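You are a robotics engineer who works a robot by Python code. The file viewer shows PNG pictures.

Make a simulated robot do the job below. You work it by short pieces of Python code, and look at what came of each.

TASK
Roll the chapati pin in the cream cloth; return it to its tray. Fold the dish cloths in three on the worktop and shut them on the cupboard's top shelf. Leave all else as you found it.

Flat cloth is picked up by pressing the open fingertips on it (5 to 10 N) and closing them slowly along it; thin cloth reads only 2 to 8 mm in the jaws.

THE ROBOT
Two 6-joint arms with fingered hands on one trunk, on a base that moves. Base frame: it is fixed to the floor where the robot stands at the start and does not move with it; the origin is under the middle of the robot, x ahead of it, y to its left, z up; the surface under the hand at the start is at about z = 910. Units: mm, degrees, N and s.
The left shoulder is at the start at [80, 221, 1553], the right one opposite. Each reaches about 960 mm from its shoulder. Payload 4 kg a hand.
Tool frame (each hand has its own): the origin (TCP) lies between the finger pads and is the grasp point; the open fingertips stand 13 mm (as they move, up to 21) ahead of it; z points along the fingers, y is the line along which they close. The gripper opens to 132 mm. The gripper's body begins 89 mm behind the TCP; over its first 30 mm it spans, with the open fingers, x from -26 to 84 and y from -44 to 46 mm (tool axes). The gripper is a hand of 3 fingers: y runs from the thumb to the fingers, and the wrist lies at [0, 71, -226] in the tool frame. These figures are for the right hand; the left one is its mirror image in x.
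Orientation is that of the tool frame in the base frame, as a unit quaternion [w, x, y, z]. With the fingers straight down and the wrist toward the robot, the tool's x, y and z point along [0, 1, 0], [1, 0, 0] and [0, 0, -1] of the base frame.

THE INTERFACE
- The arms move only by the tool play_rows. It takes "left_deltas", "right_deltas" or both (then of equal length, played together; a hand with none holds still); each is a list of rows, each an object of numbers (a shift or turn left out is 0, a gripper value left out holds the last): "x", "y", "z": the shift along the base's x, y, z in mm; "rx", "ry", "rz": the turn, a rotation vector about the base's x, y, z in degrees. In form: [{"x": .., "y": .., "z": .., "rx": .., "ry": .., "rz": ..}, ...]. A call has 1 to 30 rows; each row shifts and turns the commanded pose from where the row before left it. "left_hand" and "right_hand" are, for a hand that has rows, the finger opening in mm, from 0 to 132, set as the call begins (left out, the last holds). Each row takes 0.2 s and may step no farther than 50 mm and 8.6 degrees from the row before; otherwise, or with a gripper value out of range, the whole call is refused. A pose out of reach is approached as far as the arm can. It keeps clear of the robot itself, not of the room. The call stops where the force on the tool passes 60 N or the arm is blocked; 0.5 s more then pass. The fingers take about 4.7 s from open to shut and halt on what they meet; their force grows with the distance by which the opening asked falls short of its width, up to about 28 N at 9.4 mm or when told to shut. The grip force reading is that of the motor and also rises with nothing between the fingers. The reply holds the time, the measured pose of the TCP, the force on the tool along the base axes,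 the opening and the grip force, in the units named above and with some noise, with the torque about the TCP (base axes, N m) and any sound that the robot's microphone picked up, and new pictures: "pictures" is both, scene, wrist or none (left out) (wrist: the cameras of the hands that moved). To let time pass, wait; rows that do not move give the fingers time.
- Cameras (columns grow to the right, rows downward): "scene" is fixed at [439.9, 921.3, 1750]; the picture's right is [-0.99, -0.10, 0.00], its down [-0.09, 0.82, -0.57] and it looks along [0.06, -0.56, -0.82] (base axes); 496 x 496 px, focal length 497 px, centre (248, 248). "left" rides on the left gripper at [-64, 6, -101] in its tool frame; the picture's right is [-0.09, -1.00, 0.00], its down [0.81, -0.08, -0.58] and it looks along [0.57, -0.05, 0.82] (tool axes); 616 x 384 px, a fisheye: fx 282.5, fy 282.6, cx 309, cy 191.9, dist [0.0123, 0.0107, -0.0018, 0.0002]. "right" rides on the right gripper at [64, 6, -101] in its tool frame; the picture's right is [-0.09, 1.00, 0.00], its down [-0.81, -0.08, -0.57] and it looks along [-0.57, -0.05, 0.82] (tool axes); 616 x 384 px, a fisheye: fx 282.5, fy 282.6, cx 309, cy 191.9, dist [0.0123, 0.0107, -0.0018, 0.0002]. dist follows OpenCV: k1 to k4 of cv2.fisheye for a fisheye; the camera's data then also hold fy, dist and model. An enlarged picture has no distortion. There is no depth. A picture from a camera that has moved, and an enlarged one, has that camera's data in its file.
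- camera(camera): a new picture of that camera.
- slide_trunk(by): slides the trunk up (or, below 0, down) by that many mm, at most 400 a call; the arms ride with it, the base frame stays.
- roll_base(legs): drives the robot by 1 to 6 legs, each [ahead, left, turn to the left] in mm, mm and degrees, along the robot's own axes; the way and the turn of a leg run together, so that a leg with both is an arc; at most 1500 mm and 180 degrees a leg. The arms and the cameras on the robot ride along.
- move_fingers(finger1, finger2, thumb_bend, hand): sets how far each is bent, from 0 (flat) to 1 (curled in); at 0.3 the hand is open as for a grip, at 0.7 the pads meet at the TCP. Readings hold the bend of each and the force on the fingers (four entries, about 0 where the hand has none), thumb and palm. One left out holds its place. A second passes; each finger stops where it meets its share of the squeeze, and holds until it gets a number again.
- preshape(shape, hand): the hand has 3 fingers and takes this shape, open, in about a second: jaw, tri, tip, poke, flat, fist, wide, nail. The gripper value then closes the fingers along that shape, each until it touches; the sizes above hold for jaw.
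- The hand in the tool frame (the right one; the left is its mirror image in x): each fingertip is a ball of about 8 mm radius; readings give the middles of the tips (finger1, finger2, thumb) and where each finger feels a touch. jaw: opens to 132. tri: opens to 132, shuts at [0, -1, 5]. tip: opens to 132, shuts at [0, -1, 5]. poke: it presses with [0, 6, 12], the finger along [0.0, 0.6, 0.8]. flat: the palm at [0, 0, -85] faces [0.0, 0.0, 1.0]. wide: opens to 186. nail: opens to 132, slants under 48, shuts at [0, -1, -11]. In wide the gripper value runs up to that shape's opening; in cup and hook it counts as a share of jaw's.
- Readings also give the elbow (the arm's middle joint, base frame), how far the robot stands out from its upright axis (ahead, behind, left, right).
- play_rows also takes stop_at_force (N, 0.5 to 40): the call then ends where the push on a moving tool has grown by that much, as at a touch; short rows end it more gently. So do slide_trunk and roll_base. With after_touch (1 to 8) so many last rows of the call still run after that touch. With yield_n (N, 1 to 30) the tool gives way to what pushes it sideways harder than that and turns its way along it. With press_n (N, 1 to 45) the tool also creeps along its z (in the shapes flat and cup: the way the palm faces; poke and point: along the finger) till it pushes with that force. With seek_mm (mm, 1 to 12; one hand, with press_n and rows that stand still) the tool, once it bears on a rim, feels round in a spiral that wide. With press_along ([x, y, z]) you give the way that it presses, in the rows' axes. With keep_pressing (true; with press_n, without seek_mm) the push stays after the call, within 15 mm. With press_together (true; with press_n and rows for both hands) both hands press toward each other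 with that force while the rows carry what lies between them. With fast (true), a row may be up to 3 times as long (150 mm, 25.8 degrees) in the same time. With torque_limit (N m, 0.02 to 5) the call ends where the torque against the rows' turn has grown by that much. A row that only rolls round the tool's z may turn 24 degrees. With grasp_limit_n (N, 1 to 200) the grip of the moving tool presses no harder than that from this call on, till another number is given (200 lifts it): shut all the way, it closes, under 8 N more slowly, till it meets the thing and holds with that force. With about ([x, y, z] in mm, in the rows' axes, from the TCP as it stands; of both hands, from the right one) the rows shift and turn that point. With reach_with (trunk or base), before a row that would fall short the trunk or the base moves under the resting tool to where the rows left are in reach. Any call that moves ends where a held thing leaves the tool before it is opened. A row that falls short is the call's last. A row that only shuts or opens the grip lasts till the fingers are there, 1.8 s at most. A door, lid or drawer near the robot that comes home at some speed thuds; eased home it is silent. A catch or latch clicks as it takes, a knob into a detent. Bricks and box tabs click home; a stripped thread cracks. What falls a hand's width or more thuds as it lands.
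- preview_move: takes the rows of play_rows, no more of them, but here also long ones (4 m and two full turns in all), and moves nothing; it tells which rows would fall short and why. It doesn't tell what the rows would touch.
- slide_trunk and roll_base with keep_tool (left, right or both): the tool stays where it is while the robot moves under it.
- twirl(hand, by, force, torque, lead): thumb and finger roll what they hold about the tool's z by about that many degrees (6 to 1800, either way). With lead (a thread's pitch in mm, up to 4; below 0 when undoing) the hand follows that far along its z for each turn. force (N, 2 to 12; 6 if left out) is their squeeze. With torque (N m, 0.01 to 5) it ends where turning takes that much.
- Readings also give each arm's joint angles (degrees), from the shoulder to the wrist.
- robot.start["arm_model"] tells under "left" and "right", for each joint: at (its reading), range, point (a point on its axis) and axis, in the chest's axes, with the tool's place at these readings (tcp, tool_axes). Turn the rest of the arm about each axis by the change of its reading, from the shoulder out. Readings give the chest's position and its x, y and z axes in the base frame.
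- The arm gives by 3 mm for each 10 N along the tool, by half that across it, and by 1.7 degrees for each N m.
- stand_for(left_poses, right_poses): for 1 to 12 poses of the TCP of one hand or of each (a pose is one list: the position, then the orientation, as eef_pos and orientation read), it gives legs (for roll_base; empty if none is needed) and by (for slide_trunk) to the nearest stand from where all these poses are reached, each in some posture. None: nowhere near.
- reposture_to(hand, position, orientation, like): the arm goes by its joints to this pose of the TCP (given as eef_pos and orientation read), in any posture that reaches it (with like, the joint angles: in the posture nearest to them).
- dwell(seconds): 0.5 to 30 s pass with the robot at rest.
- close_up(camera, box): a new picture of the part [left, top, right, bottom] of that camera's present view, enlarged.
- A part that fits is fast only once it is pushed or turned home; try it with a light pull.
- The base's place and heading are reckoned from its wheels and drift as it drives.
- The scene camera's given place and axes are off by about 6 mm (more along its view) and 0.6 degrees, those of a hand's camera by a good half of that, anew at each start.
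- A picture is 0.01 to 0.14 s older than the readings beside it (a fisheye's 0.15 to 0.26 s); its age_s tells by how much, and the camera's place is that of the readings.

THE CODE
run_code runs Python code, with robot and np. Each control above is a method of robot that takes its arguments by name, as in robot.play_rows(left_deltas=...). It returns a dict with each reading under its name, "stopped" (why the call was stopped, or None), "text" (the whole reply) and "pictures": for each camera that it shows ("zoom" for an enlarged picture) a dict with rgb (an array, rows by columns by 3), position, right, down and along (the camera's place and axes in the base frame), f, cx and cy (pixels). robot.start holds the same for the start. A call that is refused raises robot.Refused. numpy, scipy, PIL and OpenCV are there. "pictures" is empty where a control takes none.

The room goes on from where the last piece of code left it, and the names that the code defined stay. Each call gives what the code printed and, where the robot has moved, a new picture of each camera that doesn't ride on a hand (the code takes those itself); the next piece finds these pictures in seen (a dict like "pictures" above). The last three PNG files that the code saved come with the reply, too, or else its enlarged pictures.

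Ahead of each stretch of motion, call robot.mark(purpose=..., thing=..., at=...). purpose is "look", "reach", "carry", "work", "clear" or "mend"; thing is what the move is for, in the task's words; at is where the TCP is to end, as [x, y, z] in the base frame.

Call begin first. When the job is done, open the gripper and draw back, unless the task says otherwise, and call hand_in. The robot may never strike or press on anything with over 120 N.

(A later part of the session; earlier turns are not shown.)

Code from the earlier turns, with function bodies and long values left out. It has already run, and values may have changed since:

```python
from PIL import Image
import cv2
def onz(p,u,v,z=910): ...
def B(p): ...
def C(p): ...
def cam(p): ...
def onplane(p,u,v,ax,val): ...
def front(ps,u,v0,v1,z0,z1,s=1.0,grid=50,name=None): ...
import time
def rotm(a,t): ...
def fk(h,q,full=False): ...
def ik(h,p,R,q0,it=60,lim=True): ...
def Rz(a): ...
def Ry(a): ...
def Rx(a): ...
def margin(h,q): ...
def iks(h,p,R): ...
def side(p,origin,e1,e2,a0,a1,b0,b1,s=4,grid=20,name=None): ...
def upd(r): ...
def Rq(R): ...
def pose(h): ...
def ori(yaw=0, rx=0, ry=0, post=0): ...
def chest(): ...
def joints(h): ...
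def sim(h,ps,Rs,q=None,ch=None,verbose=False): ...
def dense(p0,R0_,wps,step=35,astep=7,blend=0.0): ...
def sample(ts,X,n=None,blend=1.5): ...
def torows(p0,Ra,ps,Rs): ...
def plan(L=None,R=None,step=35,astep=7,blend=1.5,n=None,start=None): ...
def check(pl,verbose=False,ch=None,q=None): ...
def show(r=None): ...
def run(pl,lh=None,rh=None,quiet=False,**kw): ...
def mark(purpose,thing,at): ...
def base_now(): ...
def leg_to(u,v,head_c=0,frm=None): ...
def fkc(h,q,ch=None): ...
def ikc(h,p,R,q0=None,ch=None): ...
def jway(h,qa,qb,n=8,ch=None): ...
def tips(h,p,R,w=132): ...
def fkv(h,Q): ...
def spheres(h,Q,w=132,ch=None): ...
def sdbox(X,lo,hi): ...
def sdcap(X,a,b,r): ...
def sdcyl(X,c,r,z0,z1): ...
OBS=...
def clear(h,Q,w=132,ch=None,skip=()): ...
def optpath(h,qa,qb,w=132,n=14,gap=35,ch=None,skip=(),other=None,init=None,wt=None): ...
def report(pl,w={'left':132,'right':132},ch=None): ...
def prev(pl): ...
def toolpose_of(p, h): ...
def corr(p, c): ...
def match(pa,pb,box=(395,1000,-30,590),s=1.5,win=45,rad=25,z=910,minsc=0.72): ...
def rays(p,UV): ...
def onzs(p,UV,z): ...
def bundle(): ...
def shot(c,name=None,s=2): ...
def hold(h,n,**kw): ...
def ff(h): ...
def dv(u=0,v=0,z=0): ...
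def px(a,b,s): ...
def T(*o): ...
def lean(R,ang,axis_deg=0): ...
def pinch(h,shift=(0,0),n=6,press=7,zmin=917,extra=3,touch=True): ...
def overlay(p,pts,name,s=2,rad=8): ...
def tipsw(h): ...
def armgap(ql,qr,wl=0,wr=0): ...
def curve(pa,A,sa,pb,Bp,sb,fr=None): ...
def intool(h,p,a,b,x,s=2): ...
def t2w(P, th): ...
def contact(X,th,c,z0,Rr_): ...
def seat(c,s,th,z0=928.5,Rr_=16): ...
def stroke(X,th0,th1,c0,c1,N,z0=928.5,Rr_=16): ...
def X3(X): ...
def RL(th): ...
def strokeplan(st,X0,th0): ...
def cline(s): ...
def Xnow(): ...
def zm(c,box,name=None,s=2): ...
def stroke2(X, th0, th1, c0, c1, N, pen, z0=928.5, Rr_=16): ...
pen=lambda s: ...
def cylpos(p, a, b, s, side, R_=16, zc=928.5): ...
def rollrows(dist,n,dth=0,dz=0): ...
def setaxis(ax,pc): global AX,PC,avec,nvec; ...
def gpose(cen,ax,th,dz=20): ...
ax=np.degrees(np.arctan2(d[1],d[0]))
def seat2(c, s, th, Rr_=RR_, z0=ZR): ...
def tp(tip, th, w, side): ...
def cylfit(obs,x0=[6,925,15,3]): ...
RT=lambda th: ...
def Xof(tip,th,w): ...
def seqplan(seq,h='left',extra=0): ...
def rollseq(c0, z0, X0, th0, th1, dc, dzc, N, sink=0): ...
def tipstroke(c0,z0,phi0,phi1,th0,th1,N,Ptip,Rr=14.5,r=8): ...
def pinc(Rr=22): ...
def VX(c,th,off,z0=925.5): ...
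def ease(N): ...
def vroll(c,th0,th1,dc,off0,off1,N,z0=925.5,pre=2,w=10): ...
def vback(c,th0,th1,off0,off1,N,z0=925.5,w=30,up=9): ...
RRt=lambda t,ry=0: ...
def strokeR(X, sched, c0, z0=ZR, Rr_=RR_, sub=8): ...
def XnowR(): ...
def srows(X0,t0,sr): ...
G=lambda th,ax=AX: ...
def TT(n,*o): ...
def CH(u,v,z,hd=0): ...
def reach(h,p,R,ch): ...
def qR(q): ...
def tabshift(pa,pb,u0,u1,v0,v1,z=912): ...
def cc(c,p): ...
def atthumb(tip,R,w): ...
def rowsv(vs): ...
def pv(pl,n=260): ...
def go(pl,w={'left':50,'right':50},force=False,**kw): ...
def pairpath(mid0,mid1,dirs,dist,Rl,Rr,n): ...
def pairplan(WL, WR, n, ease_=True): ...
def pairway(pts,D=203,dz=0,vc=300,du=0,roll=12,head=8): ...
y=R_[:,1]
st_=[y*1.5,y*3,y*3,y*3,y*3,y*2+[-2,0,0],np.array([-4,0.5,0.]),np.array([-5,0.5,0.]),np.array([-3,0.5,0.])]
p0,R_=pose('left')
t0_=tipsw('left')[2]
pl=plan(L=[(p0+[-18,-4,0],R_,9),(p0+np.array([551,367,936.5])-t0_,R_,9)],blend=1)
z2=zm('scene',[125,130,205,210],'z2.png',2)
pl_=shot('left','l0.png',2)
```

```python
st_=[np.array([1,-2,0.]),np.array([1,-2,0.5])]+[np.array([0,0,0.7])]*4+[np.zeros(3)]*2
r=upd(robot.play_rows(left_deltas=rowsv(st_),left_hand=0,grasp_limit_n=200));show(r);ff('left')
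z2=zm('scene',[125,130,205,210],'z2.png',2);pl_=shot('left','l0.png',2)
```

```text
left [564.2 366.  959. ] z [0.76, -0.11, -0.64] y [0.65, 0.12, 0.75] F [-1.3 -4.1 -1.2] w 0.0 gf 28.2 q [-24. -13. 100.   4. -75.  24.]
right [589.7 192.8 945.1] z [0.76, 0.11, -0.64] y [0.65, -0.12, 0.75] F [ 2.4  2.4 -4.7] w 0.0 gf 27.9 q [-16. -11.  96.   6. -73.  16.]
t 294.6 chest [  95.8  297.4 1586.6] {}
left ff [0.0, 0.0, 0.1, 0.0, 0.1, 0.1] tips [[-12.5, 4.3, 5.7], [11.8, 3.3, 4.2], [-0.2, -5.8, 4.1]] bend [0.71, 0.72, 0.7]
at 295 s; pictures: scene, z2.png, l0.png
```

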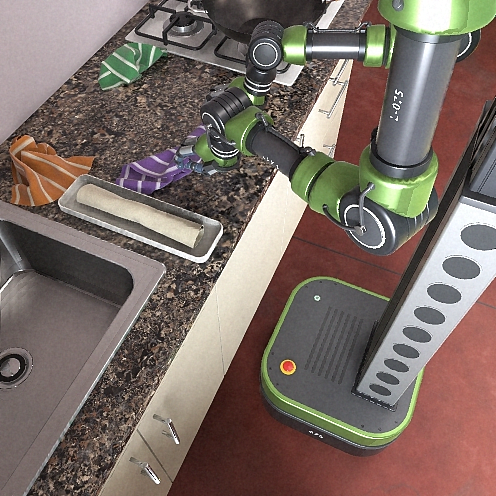

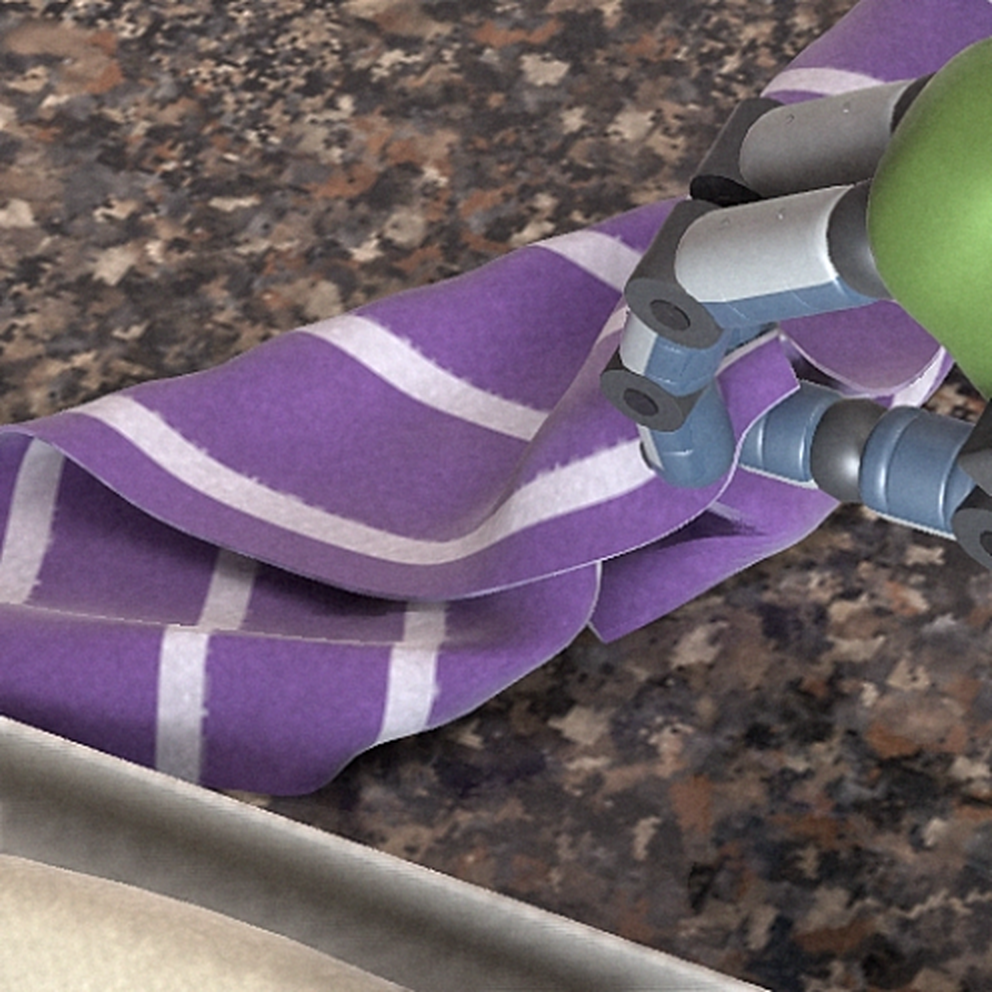

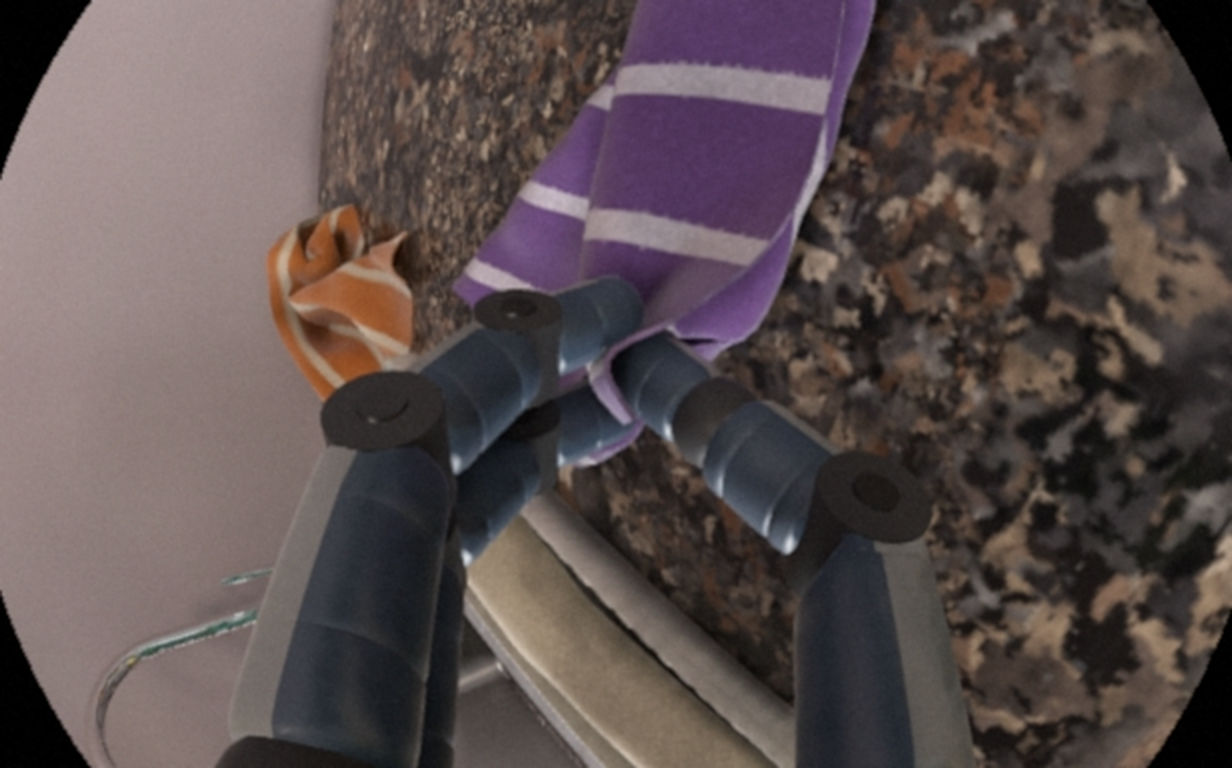

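```python
WL,WR=pairway([(595,1005,55),(635,1065,60),(670,1125,65),(690,1180,68)],D=200,vc=288)
pl=pairplan(WL,WR,12)
mark('work','spread the purple dish cloth',WL[-1][0])
r=go(pl,{'left':0,'right':0})
ps=zm('scene',[30,0,230,200],'s0.png',2);pl_=shot('left','l0.png',2);pr=shot('right','r0.png',2)
```

```text
left rows 12 maxerr 0.2 margin [ 84.  52.  29. 159.  28. 150.] qend [-14.  -2. 118.   5. -87.  15.] dq 2 minelbow z 1210 minwrist z 1161
right rows 12 maxerr 0.1 margin [ 91.  52.  28. 158.  28. 156.] qend [-12.  -2. 119.   6. -87.  13.] dq 4 minelbow z 1210 minwrist z 1151
left {'counter': 36, 'wall': 310, 'wok': 297, 'wokh': 500, 'wokl': 403, 'hob': 352, 'tray': 72}
right {'counter': 26, 'wall': 310, 'wok': 126, 'wokh': 299, 'wokl': 216, 'hob': 185, 'tray': 219}
arm-arm 36 (np.int64(0), np.int64(6), np.int64(6))
left [ 690.4  387.7 1180.2] z [0.92, -0.13, -0.38] y [0.39, 0.15, 0.91] F [-1.6 -4.7 -2.1] w 0.0 gf 28.3 q [-15.  -2. 119.   4. -87.  15.]
right [ 690.1  187.9 1179.2] z [0.92, 0.13, -0.38] y [0.39, -0.15, 0.91] F [ 2.1  1.9 -5.9] w 0.0 gf 27.9 q [-12.  -3. 119.   6. -88.  12.]
t 297.6 chest [  96.7  297.4 1586.6] {}
at 300 s; pictures: scene, s0.png, l0.png, r0.png
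```

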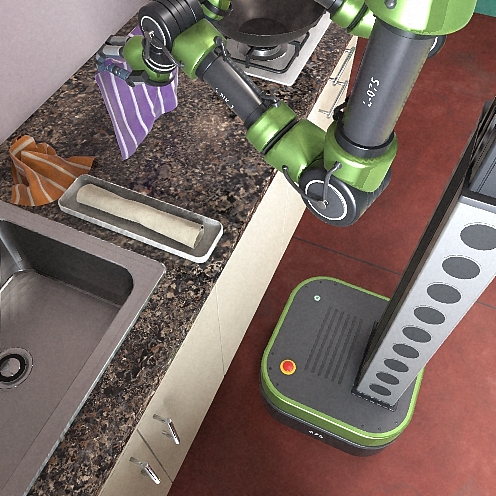

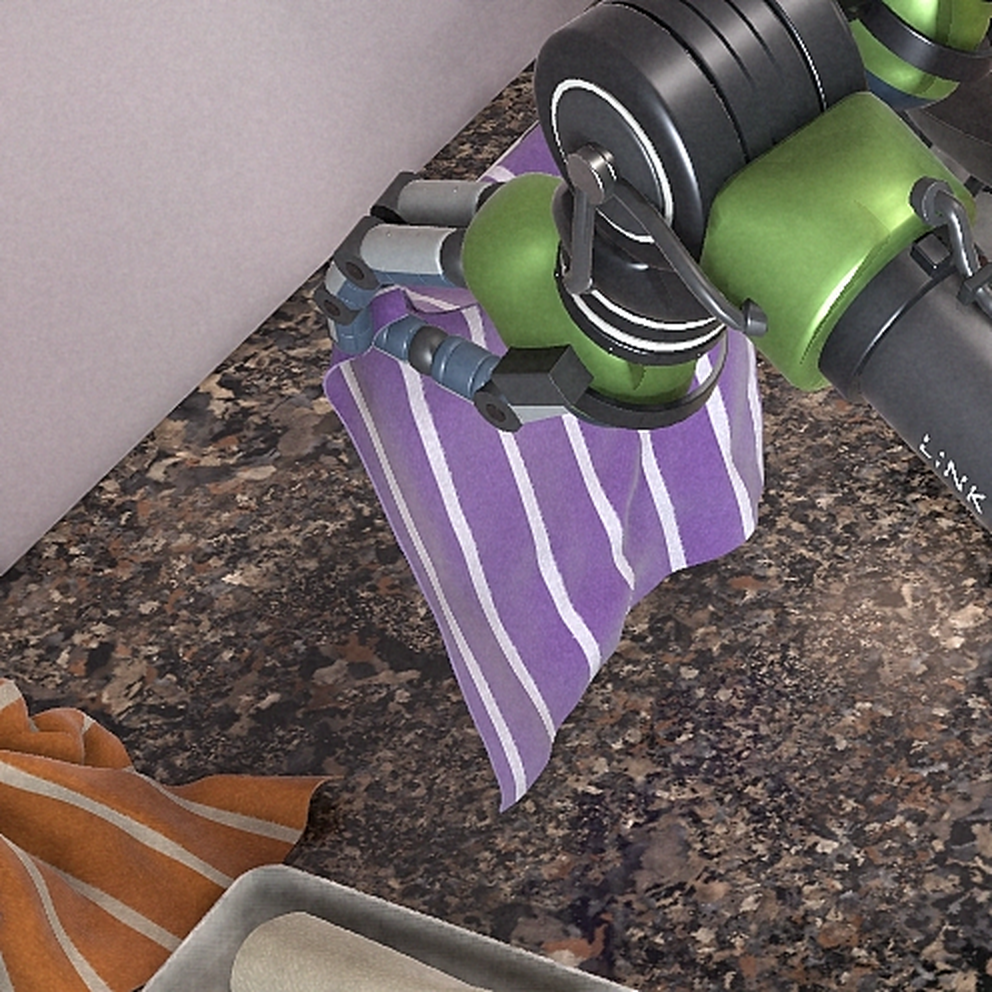

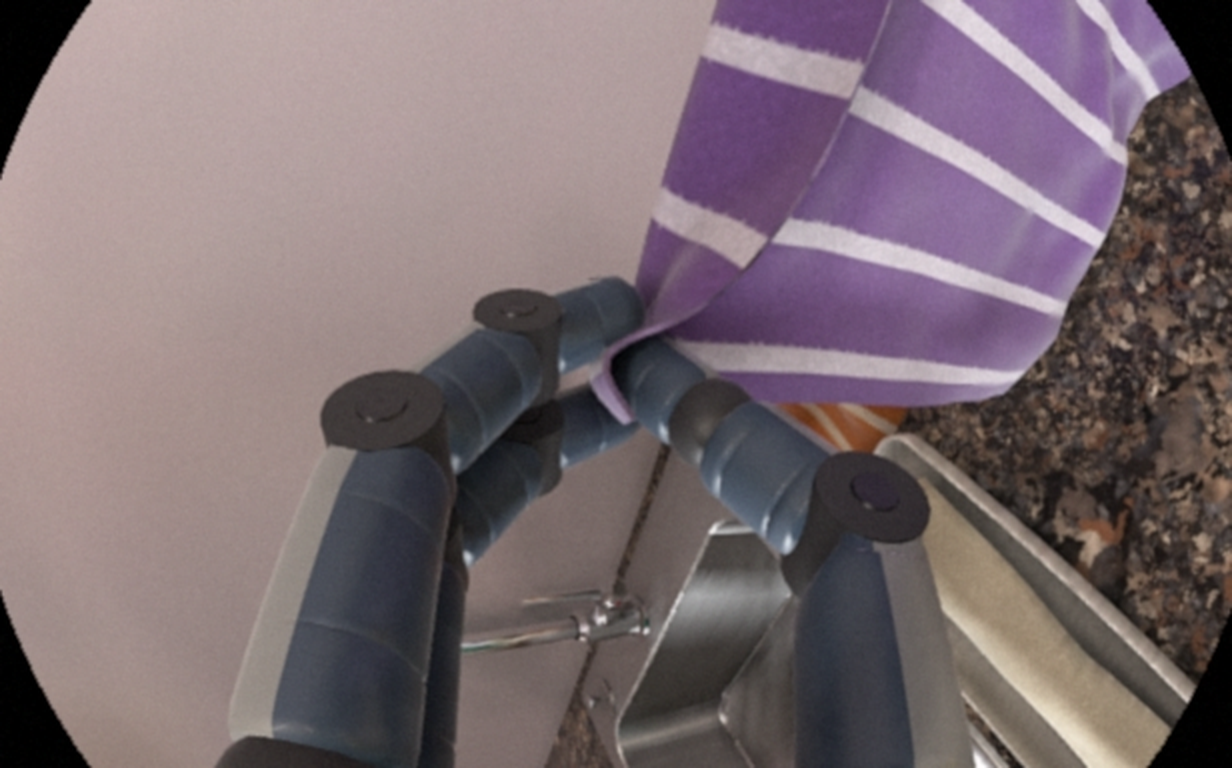

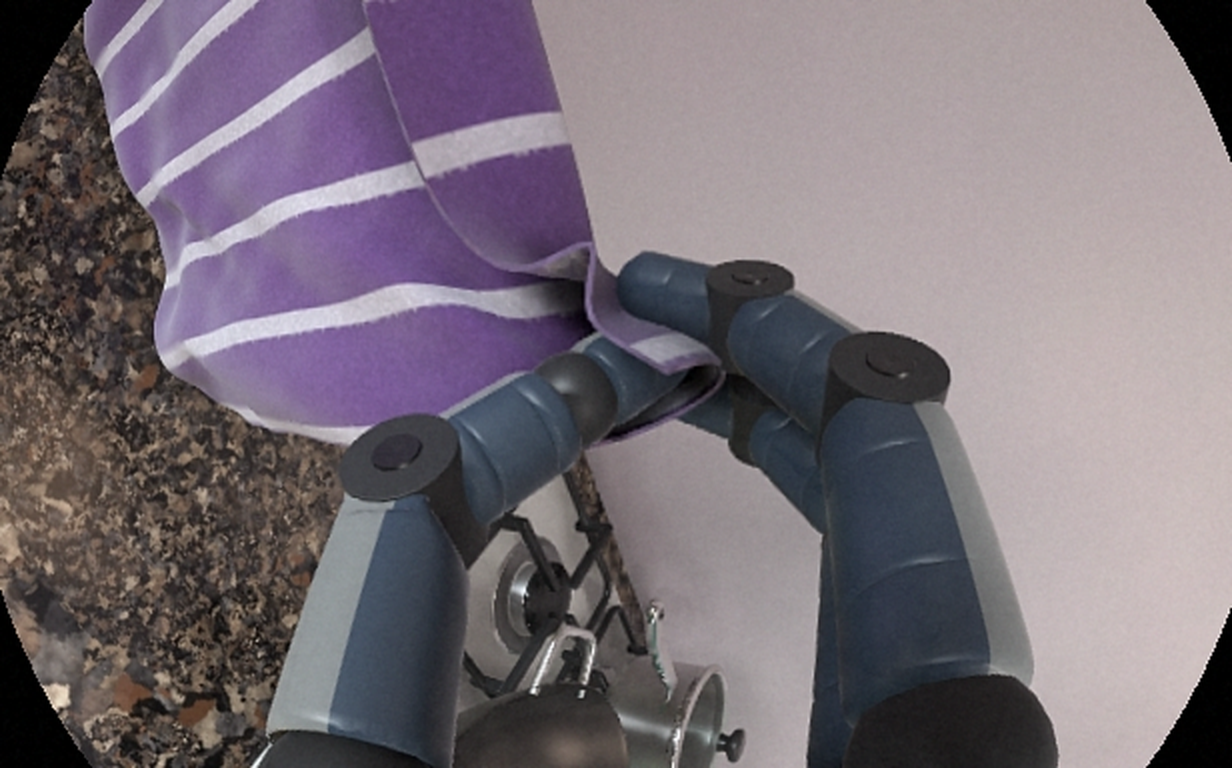

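```python
z2=zm('scene',[95,55,195,165],'z2.png',2);z1=zm('left',[440,0,616,220],'z1.png',1.6);z3=zm('right',[20,0,220,240],'z3.png',1.6)
```

```text
at 300 s; pictures: z2.png, z1.png, z3.png
```

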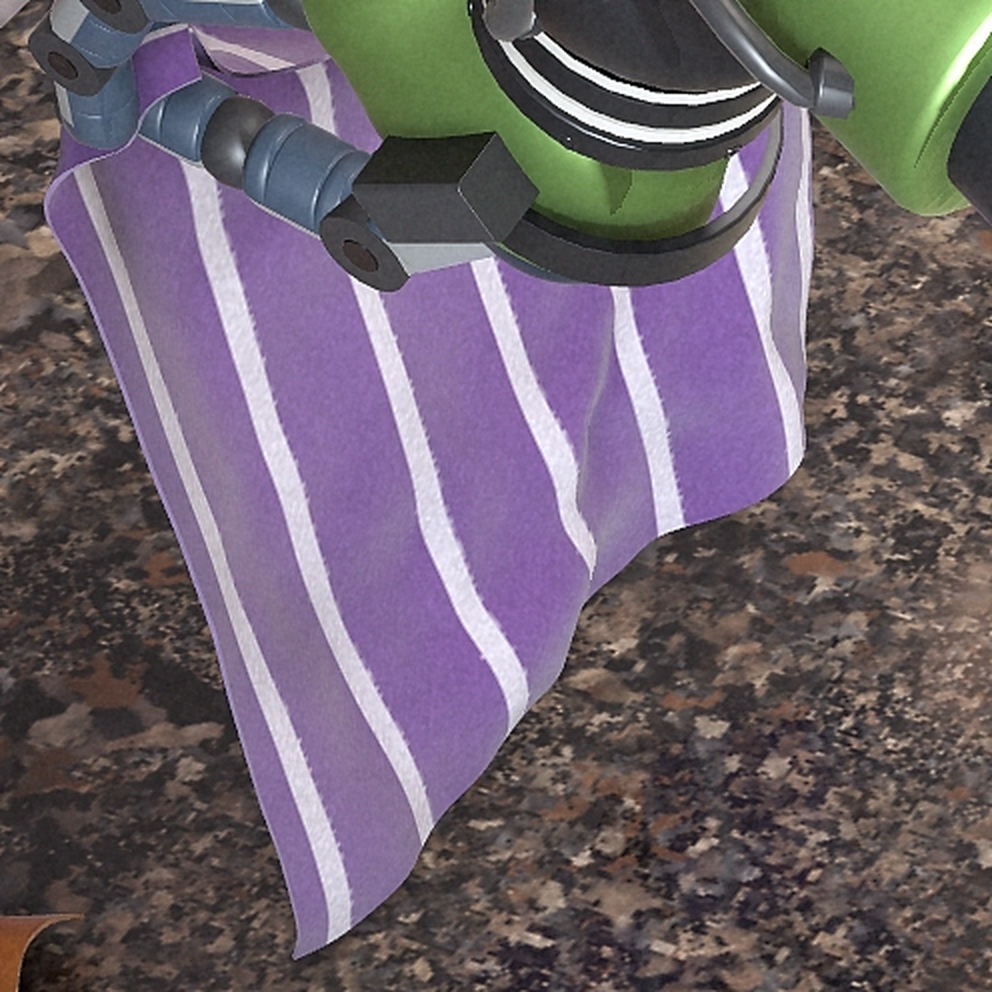

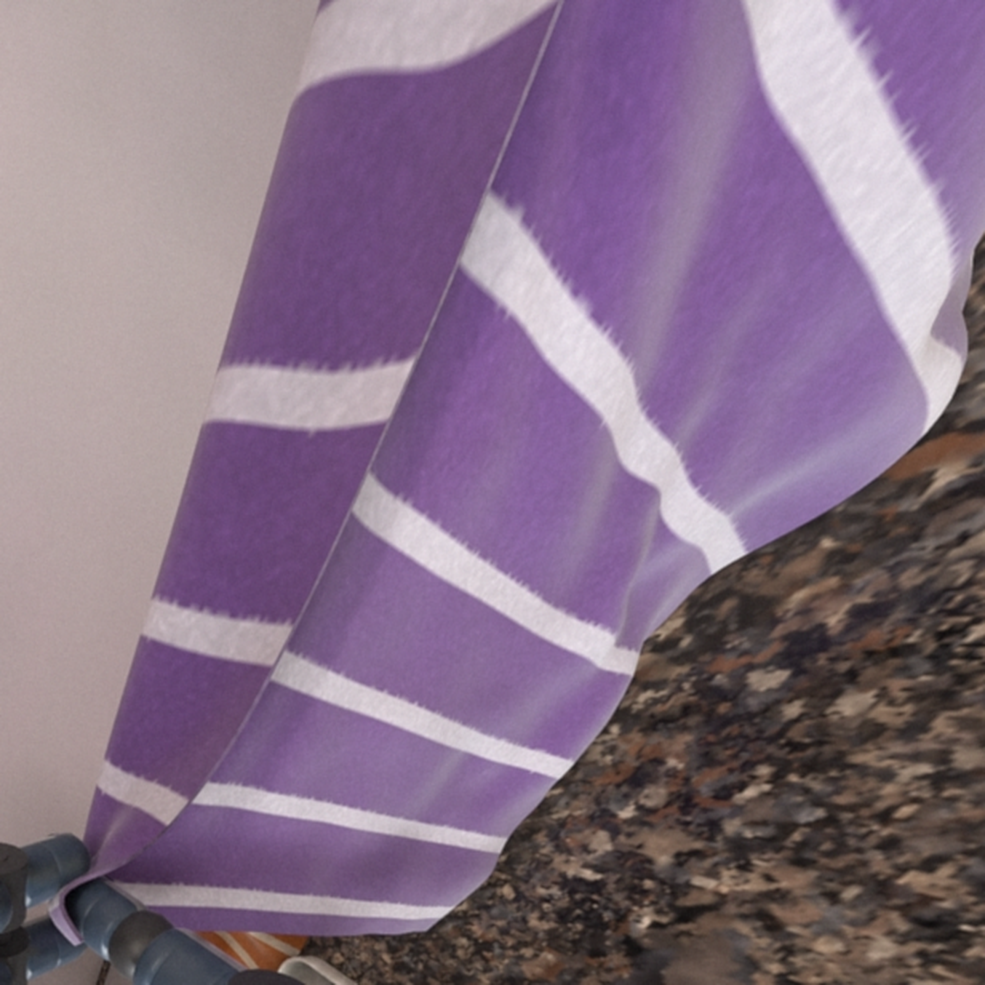

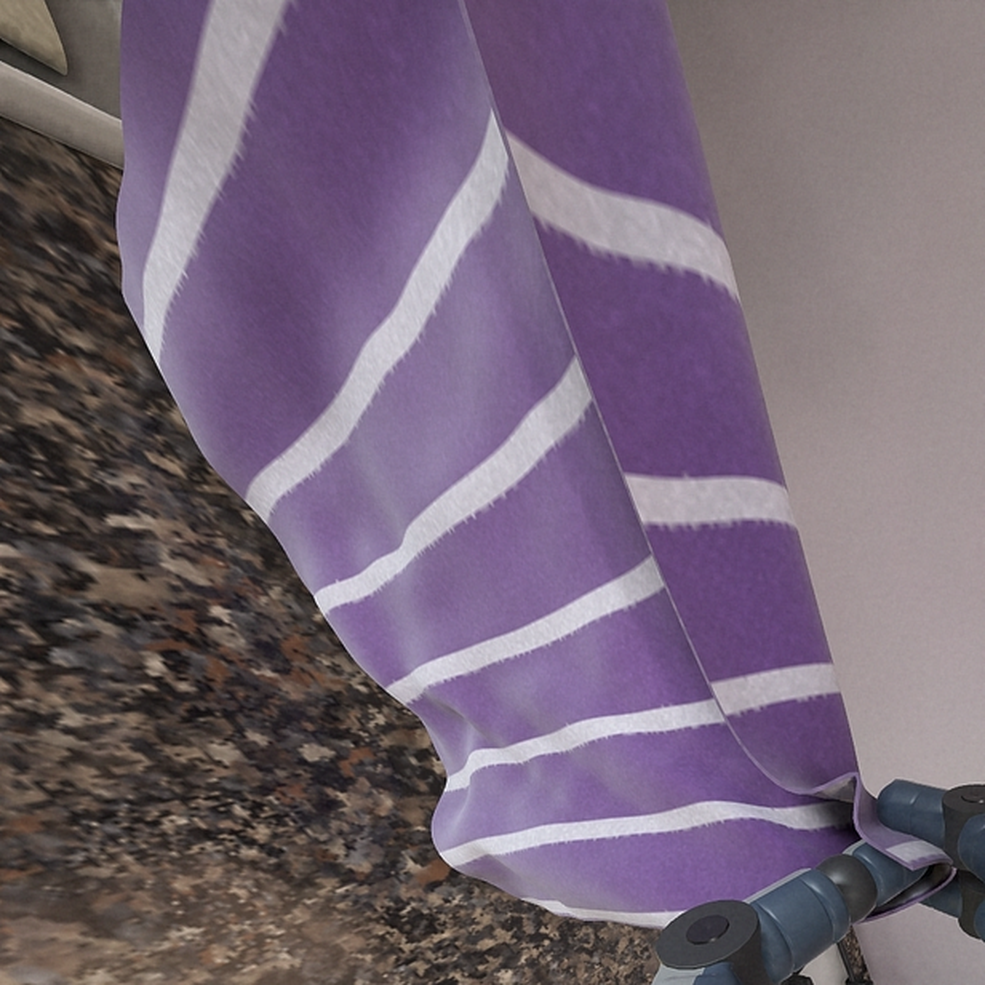

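```python
TT('F',(z2,294,959,2),(z1,428,931,1.6));TT('s7',(z2,340,936,2),(z1,445,912,1.6));TT('s6',(z2,428,840,2),(z1,504,845,1.6),(z3,258,507,1.6));TT('s5',(z2,520,718,2),(z1,566,771,1.6),(z3,321,604,1.6))
TT('s4',(z2,592,578,2),(z1,636,664,1.6),(z3,400,695,1.6));TT('s3',(z2,672,530,2),(z1,728,562,1.6),(z3,447,786,1.6));TT('s2',(z2,795,470,2),(z1,940,410,1.6),(z3,449,862,1.6))
print('top edge');TT('t4',(z1,402,388,1.6),(z3,632,497,1.6));TT('t5',(z1,283,645,1.6),(z3,525,175,1.6))
TT('t5b',(z1,283,645,1.6),(z3,632,497,1.6));TT('t4b',(z1,402,388,1.6),(z3,525,175,1.6));TT('t3',(z1,402,388,1.6),(z3,719,697,1.6))
```

```text
F [699.5 403.4 938.7] [1.1 1.1]
s7 [697.4 389.8 935.9] [0.7 0.7]
s6 [696.1 349.8 934.5] [0.7 1.8 1.9]
s5 [689.5 312.4 946.9] [1.  1.6 2. ]
s4 [687.8 273.3 962.7] [0.9 2.  2. ]
s3 [688.  234.6 947.3] [0.4 0.6 0.3]
s2 [668.4 201.5 949.4] [1.  1.4 0.5]
top edge
t4 [ 677.   276.3 1151.9] [0.5 0.5]
t5 [ 677.8  315.4 1155. ] [0.9 0.9]
t5b [ 729.9  302.4 1100.2] [0.2 0.2]
t4b [ 654.6  293.3 1176.6] [1.1 1.1]
t3 [ 728.2  239.2 1101.1] [2.9 2.9]
at 300 s; pictures: none, as the robot has not moved
```

```python
from scipy.optimize import minimize
import matplotlib;matplotlib.use('Agg')
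import matplotlib.pyplot as plt
def stripsim(path,Lg=248,c=17,mu=0.2,ds=6.2,th0=None,snap=()):
    N=int(round(Lg/ds));ds=Lg/N;Bn=c**3
    th=np.full(N,-np.pi/2) if th0 is None else th0.copy();th=th+0.02*np.linspace(0,1,N)**4*20
    def pts(th,h): return h[0]+np.r_[0,np.cumsum(ds*np.cos(th))],h[1]+np.r_[0,np.cumsum(ds*np.sin(th))]
    x0,z0=pts(th,path[0]);k=12.;fn=np.zeros(N+1);out=[]
    I,J=np.triu_indices(N+1,4)
    for h in path:
        def E(th):
            x,z=pts(th,h);d=np.diff(th);e=0.5*Bn*(d@d)/ds+ds*z.sum();gx=np.zeros(N+1);gz=np.full(N+1,ds)
            pen=np.minimum(z-1,0);e+=0.5*k*ds*(pen@pen);gz+=k*ds*pen
            s=np.sqrt((x-x0)**2+0.04);e+=mu*fn@s;gx+=mu*fn*(x-x0)/s
            dx=x[I]-x[J];dz=z[I]-z[J];r=np.hypot(dx,dz);m=r<5.5
            if m.any():
                pp=r[m]-5.5;e+=0.5*k*2*(pp@pp);f=k*2*pp/r[m]
                np.add.at(gx,I[m],f*dx[m]);np.add.at(gx,J[m],-f*dx[m]);np.add.at(gz,I[m],f*dz[m]);np.add.at(gz,J[m],-f*dz[m])
            Gx=np.cumsum(gx[::-1])[::-1][1:];Gz=np.cumsum(gz[::-1])[::-1][1:]
            g=ds*(-np.sin(th)*Gx+np.cos(th)*Gz);g[1:]+=Bn*d/ds;g[:-1]-=Bn*d/ds
            return e/100,g/100
        th=minimize(E,th,jac=True,method='L-BFGS-B',options=dict(maxiter=400)).x
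        x0,z0=pts(th,h);fn=0.5*fn+0.5*k*ds*np.maximum(1-z0,0);out.append((x0,z0))
    return out
def lin(wp,st=4):
    o=[np.array(wp[0],float)]
    for a in wp[1:]:
        a=np.array(a,float);n=max(1,int(np.linalg.norm(a-o[-1])/st));o+=list(o[-1]+(a-o[-1])*np.arange(1,n+1)[:,None]/n)
    return o
def zres(o,m=22):
    x,z=o[-1];i=np.argmax(x[:len(x)//2]);j=len(x)//3+np.argmin(x[len(x)//3:]);return dict(held=round(x[0]-m),top=round(x[i]),bot=round(x[j]),end=round(x[-1]),H=round(z.max()))
import time
fig,ax=plt.subplots(2,3,figsize=(15,8))
for a,(cc_,wp) in zip(ax.ravel(),[(c_,w_) for c_ in(14,20) for w_ in([(60,250),(50,235),(-25,165),(55,85),(-5,25)],[(60,250),(50,235),(-25,165),(80,60),(40,60),(-5,25)],[(60,250),(50,235),(-40,155),(10,135),(85,60),(40,55),(-5,25)])]):
    t=time.time();o=stripsim(lin(wp),c=cc_);print(cc_,wp,zres(o),round(time.time()-t,1))
    for x,z in o[::8]: a.plot(x,z,'c',lw=.6)
    a.plot(*o[-1],'r');a.set_aspect('equal');a.grid()
plt.tight_layout();plt.savefig('sim.png',dpi=70)
```

```text
Traceback (most recent call last):
  File "code150", line 2, in <module>
    import matplotlib;matplotlib.use('Agg')
    ^^^^^^^^^^^^^^^^^
ModuleNotFoundError: No module named 'matplotlib'
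at 300 s; pictures: none, as the robot has not moved
```

```python
from scipy.optimize import minimize
import time
def stripsim(path,Lg=248,c=17,mu=0.2,ds=6.2,th0=None):
    N=int(round(Lg/ds));ds=Lg/N;Bn=c**3
    th=np.full(N,-np.pi/2)+0.4*np.linspace(0,1,N)**4 if th0 is None else th0.copy()
    def pts(th,h): return h[0]+np.r_[0,np.cumsum(ds*np.cos(th))],h[1]+np.r_[0,np.cumsum(ds*np.sin(th))]
    x0,z0=pts(th,path[0]);k=12.;fn=np.zeros(N+1);out=[]
    I,J=np.triu_indices(N+1,4)
    for h in path:
        def E(th):
            x,z=pts(th,h);d=np.diff(th);e=0.5*Bn*(d@d)/ds+ds*z.sum();gx=np.zeros(N+1);gz=np.full(N+1,ds)
            pen=np.minimum(z-1,0);e+=0.5*k*ds*(pen@pen);gz+=k*ds*pen
            s=np.sqrt((x-x0)**2+0.04);e+=mu*fn@s;gx+=mu*fn*(x-x0)/s
            dx=x[I]-x[J];dz=z[I]-z[J];r=np.hypot(dx,dz);m=r<5.5
            if m.any():
                pp=r[m]-5.5;e+=0.5*k*2*(pp@pp);f=k*2*pp/r[m]
                np.add.at(gx,I[m],f*dx[m]);np.add.at(gx,J[m],-f*dx[m]);np.add.at(gz,I[m],f*dz[m]);np.add.at(gz,J[m],-f*dz[m])
            Gx=np.cumsum(gx[::-1])[::-1][1:];Gz=np.cumsum(gz[::-1])[::-1][1:]
            g=ds*(-np.sin(th)*Gx+np.cos(th)*Gz);g[1:]+=Bn*d/ds;g[:-1]-=Bn*d/ds
            return e/100,g/100
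        th=minimize(E,th,jac=True,method='L-BFGS-B',options=dict(maxiter=300)).x
        x0,z0=pts(th,h);fn=0.5*fn+0.5*k*ds*np.maximum(1-z0,0);out.append((x0,z0))
    return out
def lin(wp,st=4):
    o=[np.array(wp[0],float)]
    for a in wp[1:]:
        a=np.array(a,float);n=max(1,int(np.linalg.norm(a-o[-1])/st));o+=list(o[-1]+(a-o[-1])*np.arange(1,n+1)[:,None]/n)
    return o
def zres(o,m=22):
    x,z=o[-1];i=np.argmax(x[:len(x)//2]);j=len(x)//3+np.argmin(x[len(x)//3:]);return dict(held=round(x[0]-m),top=round(x[i]),bot=round(x[j]),end=round(x[-1]),H=round(z.max()))
def drawsims(os_,name='sim.png'):
    tiles=[]
    for o in os_:
        im=np.full((420,400,3),255,np.uint8);f=lambda x,z:np.stack([(x+100)*1.5,410-z*1.5],-1).astype(np.int32)
        for g in range(-100,170,50): cv2.line(im,(int((g+100)*1.5),0),(int((g+100)*1.5),420),(220,220,220),1)
        for x,z in o[::8]: cv2.polylines(im,[f(x,z)],False,(0,180,200),1)
        cv2.polylines(im,[f(*o[-1])],False,(255,0,0),2);tiles.append(im)
    while len(tiles)%3: tiles.append(tiles[-1]*0)
    Image.fromarray(np.vstack([np.hstack(tiles[i:i+3]) for i in range(0,len(tiles),3)])).save(name)
os_=[]
for cc_ in(14,20):
    for wp in([(60,250),(50,235),(-25,165),(55,85),(-5,25)],[(60,250),(50,235),(-25,165),(80,60),(40,60),(-5,25)],[(60,250),(50,235),(-40,155),(10,135),(85,60),(40,55),(-5,25)]):
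        t=time.time();o=stripsim(lin(wp),c=cc_);print(cc_,wp,zres(o),round(time.time()-t,1));os_.append(o)
drawsims(os_)
```

```text
14 [(60, 250), (50, 235), (-25, 165), (55, 85), (-5, 25)] {'held': -27, 'top': 44, 'bot': -26, 'end': -11, 'H': 25} 1.3
14 [(60, 250), (50, 235), (-25, 165), (80, 60), (40, 60), (-5, 25)] {'held': -27, 'top': 44, 'bot': -25, 'end': -11, 'H': 25} 1.1
14 [(60, 250), (50, 235), (-40, 155), (10, 135), (85, 60), (40, 55), (-5, 25)] {'held': -27, 'top': 50, 'bot': -25, 'end': -12, 'H': 25} 1.0
20 [(60, 250), (50, 235), (-25, 165), (55, 85), (-5, 25)] {'held': -27, 'top': 50, 'bot': -26, 'end': 67, 'H': 25} 0.8
20 [(60, 250), (50, 235), (-25, 165), (80, 60), (40, 60), (-5, 25)] {'held': -27, 'top': 47, 'bot': -30, 'end': 64, 'H': 25} 0.9
20 [(60, 250), (50, 235), (-40, 155), (10, 135), (85, 60), (40, 55), (-5, 25)] {'held': -27, 'top': 47, 'bot': -31, 'end': 47, 'H': 28} 1.0
at 300 s; pictures: sim.png
```

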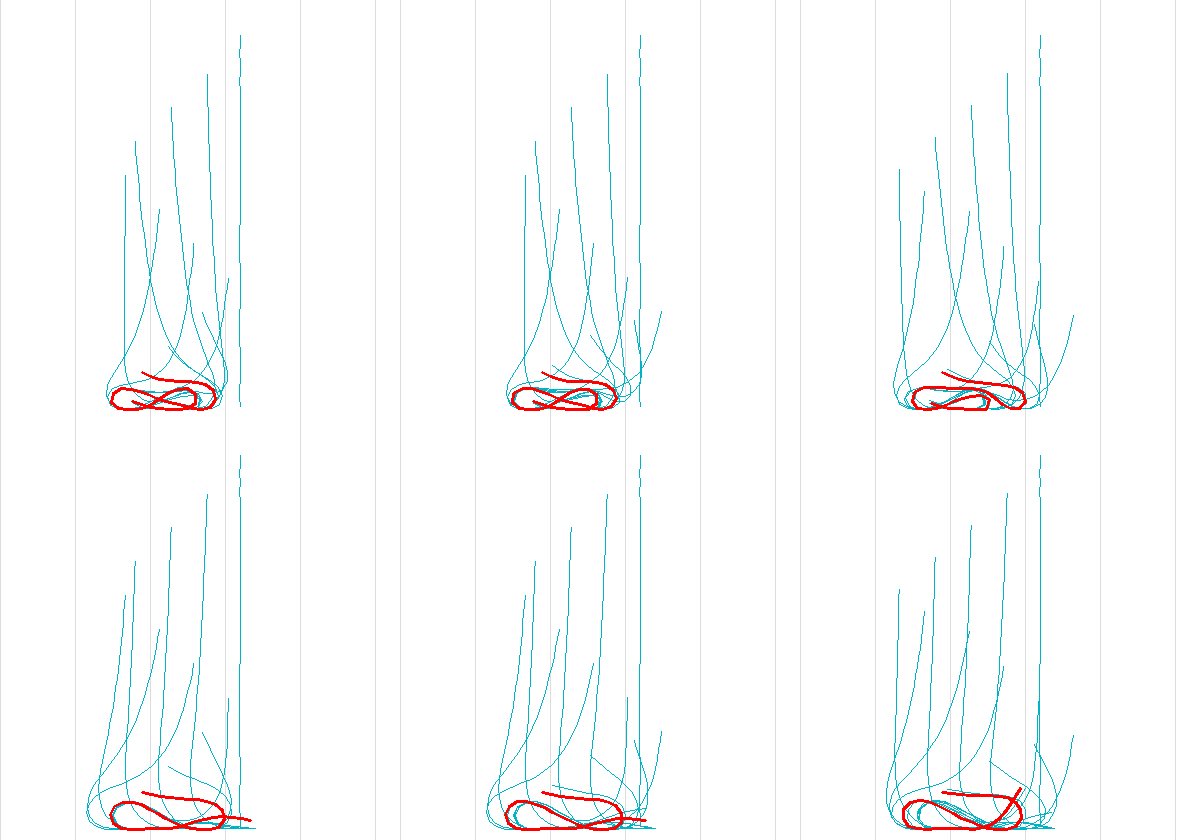

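```python
import inspect
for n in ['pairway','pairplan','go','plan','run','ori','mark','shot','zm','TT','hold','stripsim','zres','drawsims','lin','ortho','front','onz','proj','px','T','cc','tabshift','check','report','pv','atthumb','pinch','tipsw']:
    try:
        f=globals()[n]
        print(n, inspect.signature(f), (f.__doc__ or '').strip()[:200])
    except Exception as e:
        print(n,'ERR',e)
print(pose('left'),pose('right'))
print(joints('left'),joints('right'),chest())
```

```text
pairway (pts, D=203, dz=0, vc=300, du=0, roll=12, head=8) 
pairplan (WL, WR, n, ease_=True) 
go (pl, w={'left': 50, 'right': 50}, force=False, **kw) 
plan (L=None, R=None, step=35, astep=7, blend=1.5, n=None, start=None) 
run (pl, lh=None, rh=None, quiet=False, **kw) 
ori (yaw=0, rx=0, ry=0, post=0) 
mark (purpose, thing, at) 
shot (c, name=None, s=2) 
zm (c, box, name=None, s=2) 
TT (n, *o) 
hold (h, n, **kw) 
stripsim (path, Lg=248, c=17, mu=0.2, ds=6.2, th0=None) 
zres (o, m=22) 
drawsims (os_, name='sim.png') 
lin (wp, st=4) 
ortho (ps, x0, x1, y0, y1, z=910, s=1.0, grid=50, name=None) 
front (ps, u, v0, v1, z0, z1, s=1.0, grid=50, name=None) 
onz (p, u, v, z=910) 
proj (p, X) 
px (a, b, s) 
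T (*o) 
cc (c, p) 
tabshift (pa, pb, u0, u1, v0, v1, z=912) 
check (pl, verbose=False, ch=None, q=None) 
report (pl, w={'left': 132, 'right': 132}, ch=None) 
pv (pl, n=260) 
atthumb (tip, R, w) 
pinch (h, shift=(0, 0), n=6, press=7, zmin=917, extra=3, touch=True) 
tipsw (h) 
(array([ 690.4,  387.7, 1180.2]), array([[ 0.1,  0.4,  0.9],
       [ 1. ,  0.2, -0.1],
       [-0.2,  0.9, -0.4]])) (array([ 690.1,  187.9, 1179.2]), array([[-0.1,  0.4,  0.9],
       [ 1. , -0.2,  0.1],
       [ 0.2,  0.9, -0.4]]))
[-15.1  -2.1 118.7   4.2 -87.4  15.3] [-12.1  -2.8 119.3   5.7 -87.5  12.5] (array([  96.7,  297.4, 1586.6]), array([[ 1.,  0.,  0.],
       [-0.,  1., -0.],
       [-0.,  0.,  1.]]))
at 300 s; pictures: none, as the robot has not moved
```

```python
s0=shot('scene','s0.png',2); l0=shot('left','l0.png',2); r0=shot('right','r0.png',2)
print(OBS)
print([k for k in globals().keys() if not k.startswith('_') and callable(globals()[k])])
```

```text
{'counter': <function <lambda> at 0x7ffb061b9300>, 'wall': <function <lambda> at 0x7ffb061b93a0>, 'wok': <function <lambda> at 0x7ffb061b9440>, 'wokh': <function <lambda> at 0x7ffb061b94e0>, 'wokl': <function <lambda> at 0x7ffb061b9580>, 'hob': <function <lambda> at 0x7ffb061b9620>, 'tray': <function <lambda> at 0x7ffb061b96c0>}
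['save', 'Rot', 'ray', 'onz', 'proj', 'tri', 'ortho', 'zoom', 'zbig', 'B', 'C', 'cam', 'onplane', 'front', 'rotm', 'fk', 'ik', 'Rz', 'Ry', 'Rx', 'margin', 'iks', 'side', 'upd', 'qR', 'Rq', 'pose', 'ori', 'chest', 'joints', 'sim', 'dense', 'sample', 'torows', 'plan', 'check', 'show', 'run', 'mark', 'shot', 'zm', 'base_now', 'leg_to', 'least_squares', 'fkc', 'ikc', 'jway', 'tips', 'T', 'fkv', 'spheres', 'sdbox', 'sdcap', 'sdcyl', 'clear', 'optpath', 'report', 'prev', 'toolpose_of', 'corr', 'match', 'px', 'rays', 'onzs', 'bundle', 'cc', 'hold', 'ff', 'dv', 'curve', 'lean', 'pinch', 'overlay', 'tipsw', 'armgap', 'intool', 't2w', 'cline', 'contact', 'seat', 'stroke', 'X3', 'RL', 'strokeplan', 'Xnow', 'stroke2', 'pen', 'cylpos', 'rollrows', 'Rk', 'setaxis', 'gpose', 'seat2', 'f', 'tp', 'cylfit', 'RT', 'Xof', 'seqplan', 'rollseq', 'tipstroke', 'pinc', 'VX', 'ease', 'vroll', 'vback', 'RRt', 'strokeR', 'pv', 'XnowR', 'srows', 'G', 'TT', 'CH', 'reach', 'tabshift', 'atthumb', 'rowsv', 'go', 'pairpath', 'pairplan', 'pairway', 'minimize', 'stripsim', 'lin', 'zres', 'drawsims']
at 300 s; pictures: s0.png, l0.png, r0.png
```

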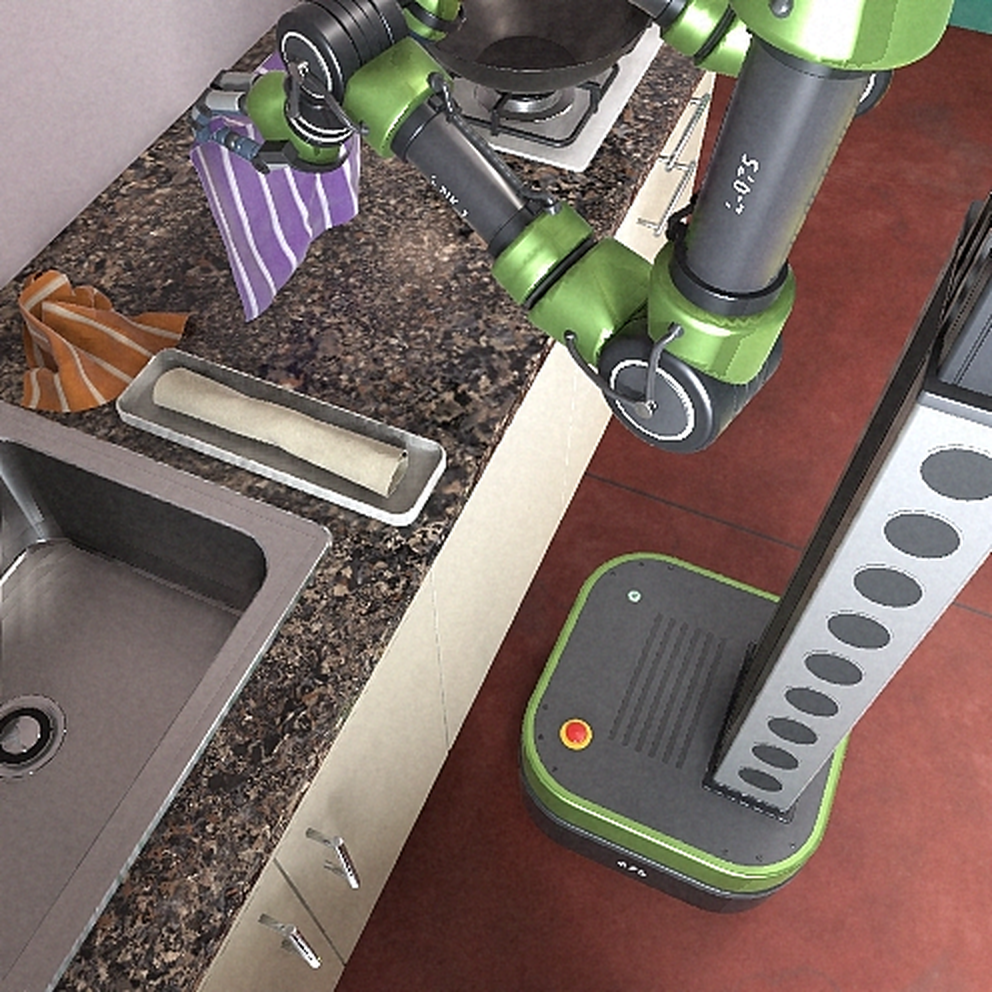

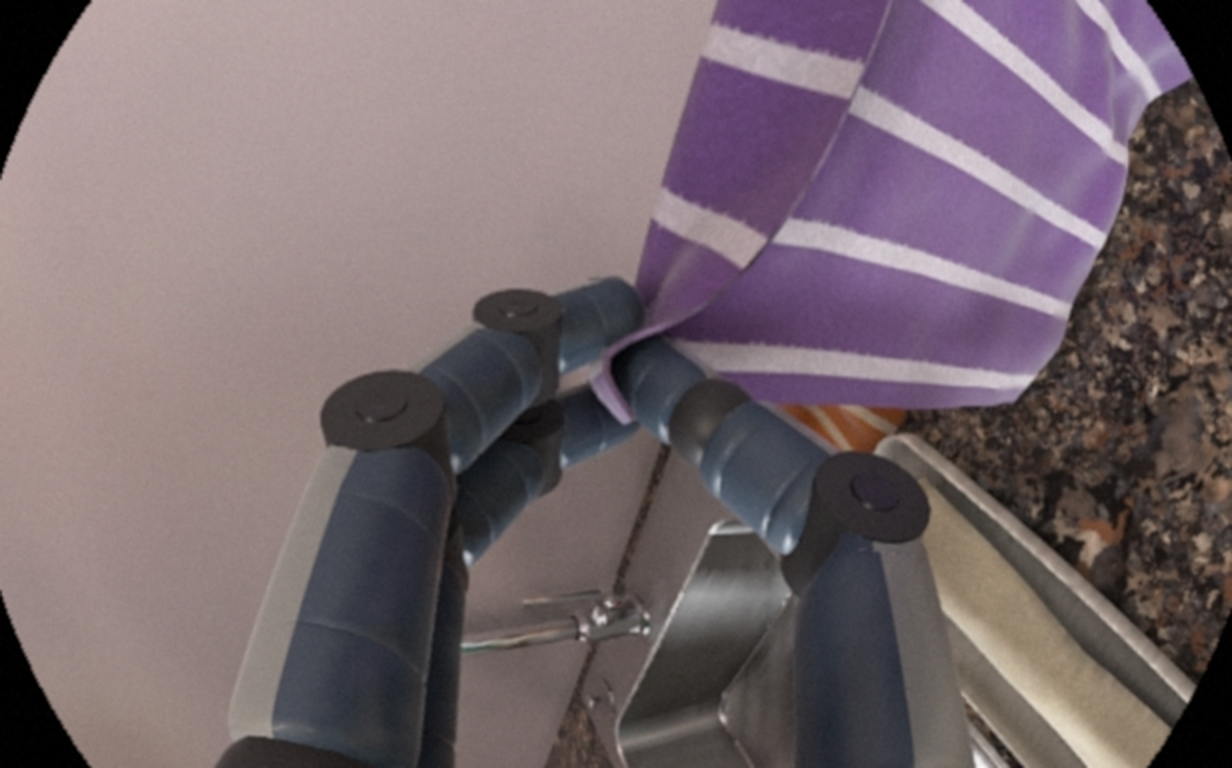

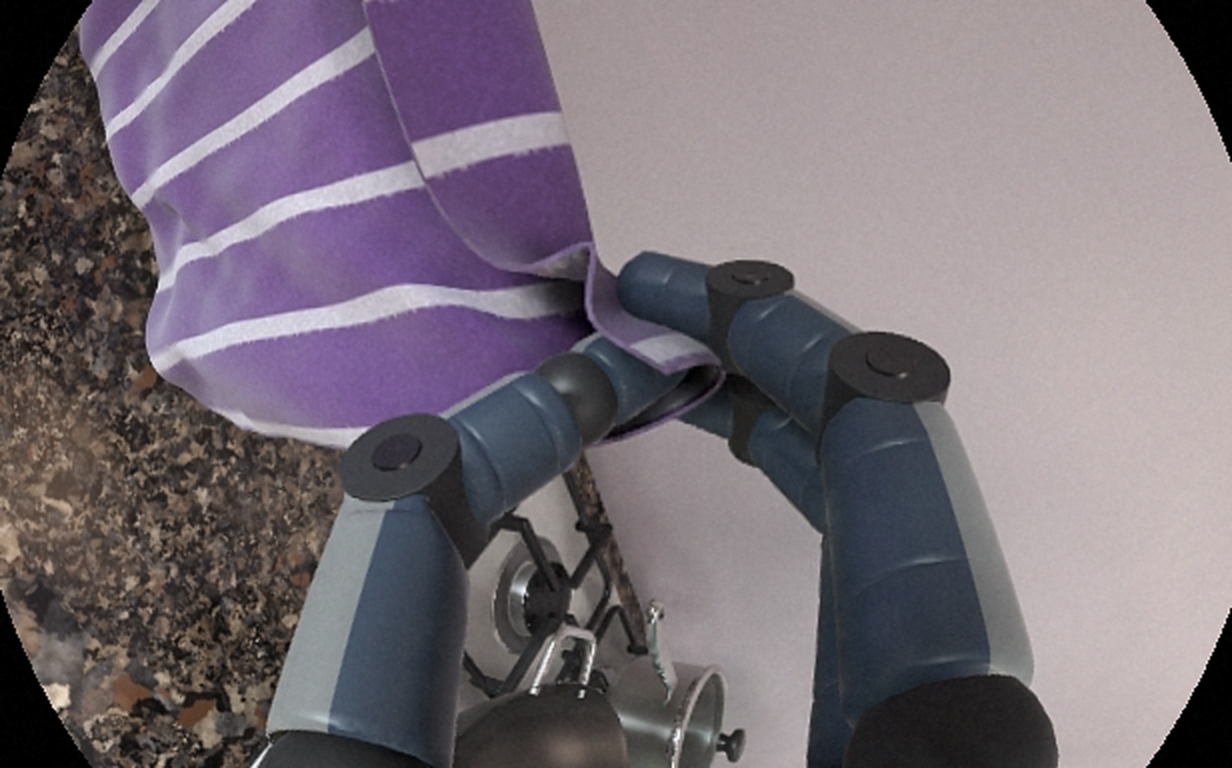

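```python
WL,WR=pairway([(725,1176,66),(738,1165,64),(726,1146,62),(690,1114,59),(655,1086,56)],D=200,vc=288)
pl=pairplan(WL,WR,16)
mark('work','fold purple dish cloth in three',(655,288,1086))
r=go(pl,w={'left':0,'right':0})
s1=shot('scene',None,2); l1=shot('left','l1.png',2); r1=shot('right','r1.png',2)
z1=zm('scene',[70,40,230,200],'z1.png',2)
```

```text
left rows 16 maxerr 0.2 margin [ 92.  62.  30. 158.  25. 156.] qend [-15.  -4. 110.   6. -89.  16.] dq 2 minelbow z 1210 minwrist z 1270
right rows 16 maxerr 0.2 margin [ 94.  61.  29. 158.  25. 158.] qend [-13.  -5. 111.   6. -89.  14.] dq 2 minelbow z 1210 minwrist z 1270
left {'counter': 158, 'wall': 262, 'wok': 319, 'wokh': 538, 'wokl': 390, 'hob': 406, 'tray': 152}
right {'counter': 158, 'wall': 262, 'wok': 141, 'wokh': 298, 'wokl': 207, 'hob': 239, 'tray': 295}
arm-arm 55 (np.int64(15), np.int64(6), np.int64(6))
left [ 655.   388.  1086.3] z [0.82, -0.12, -0.56] y [0.57, 0.13, 0.81] F [-0.6 -4.8 -1.1] w 0.0 gf 28.5 q [-16.  -4. 111.   6. -89.  17.]
right [ 655.   188.3 1086.3] z [0.82, 0.12, -0.56] y [0.57, -0.13, 0.81] F [ 2.6  2.4 -4.8] w 0.0 gf 28.3 q [-13.  -5. 112.   6. -89.  14.]
t 304.1 chest [  96.6  297.4 1586.6] {}
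at 304 s; pictures: scene, l1.png, r1.png, z1.png
```

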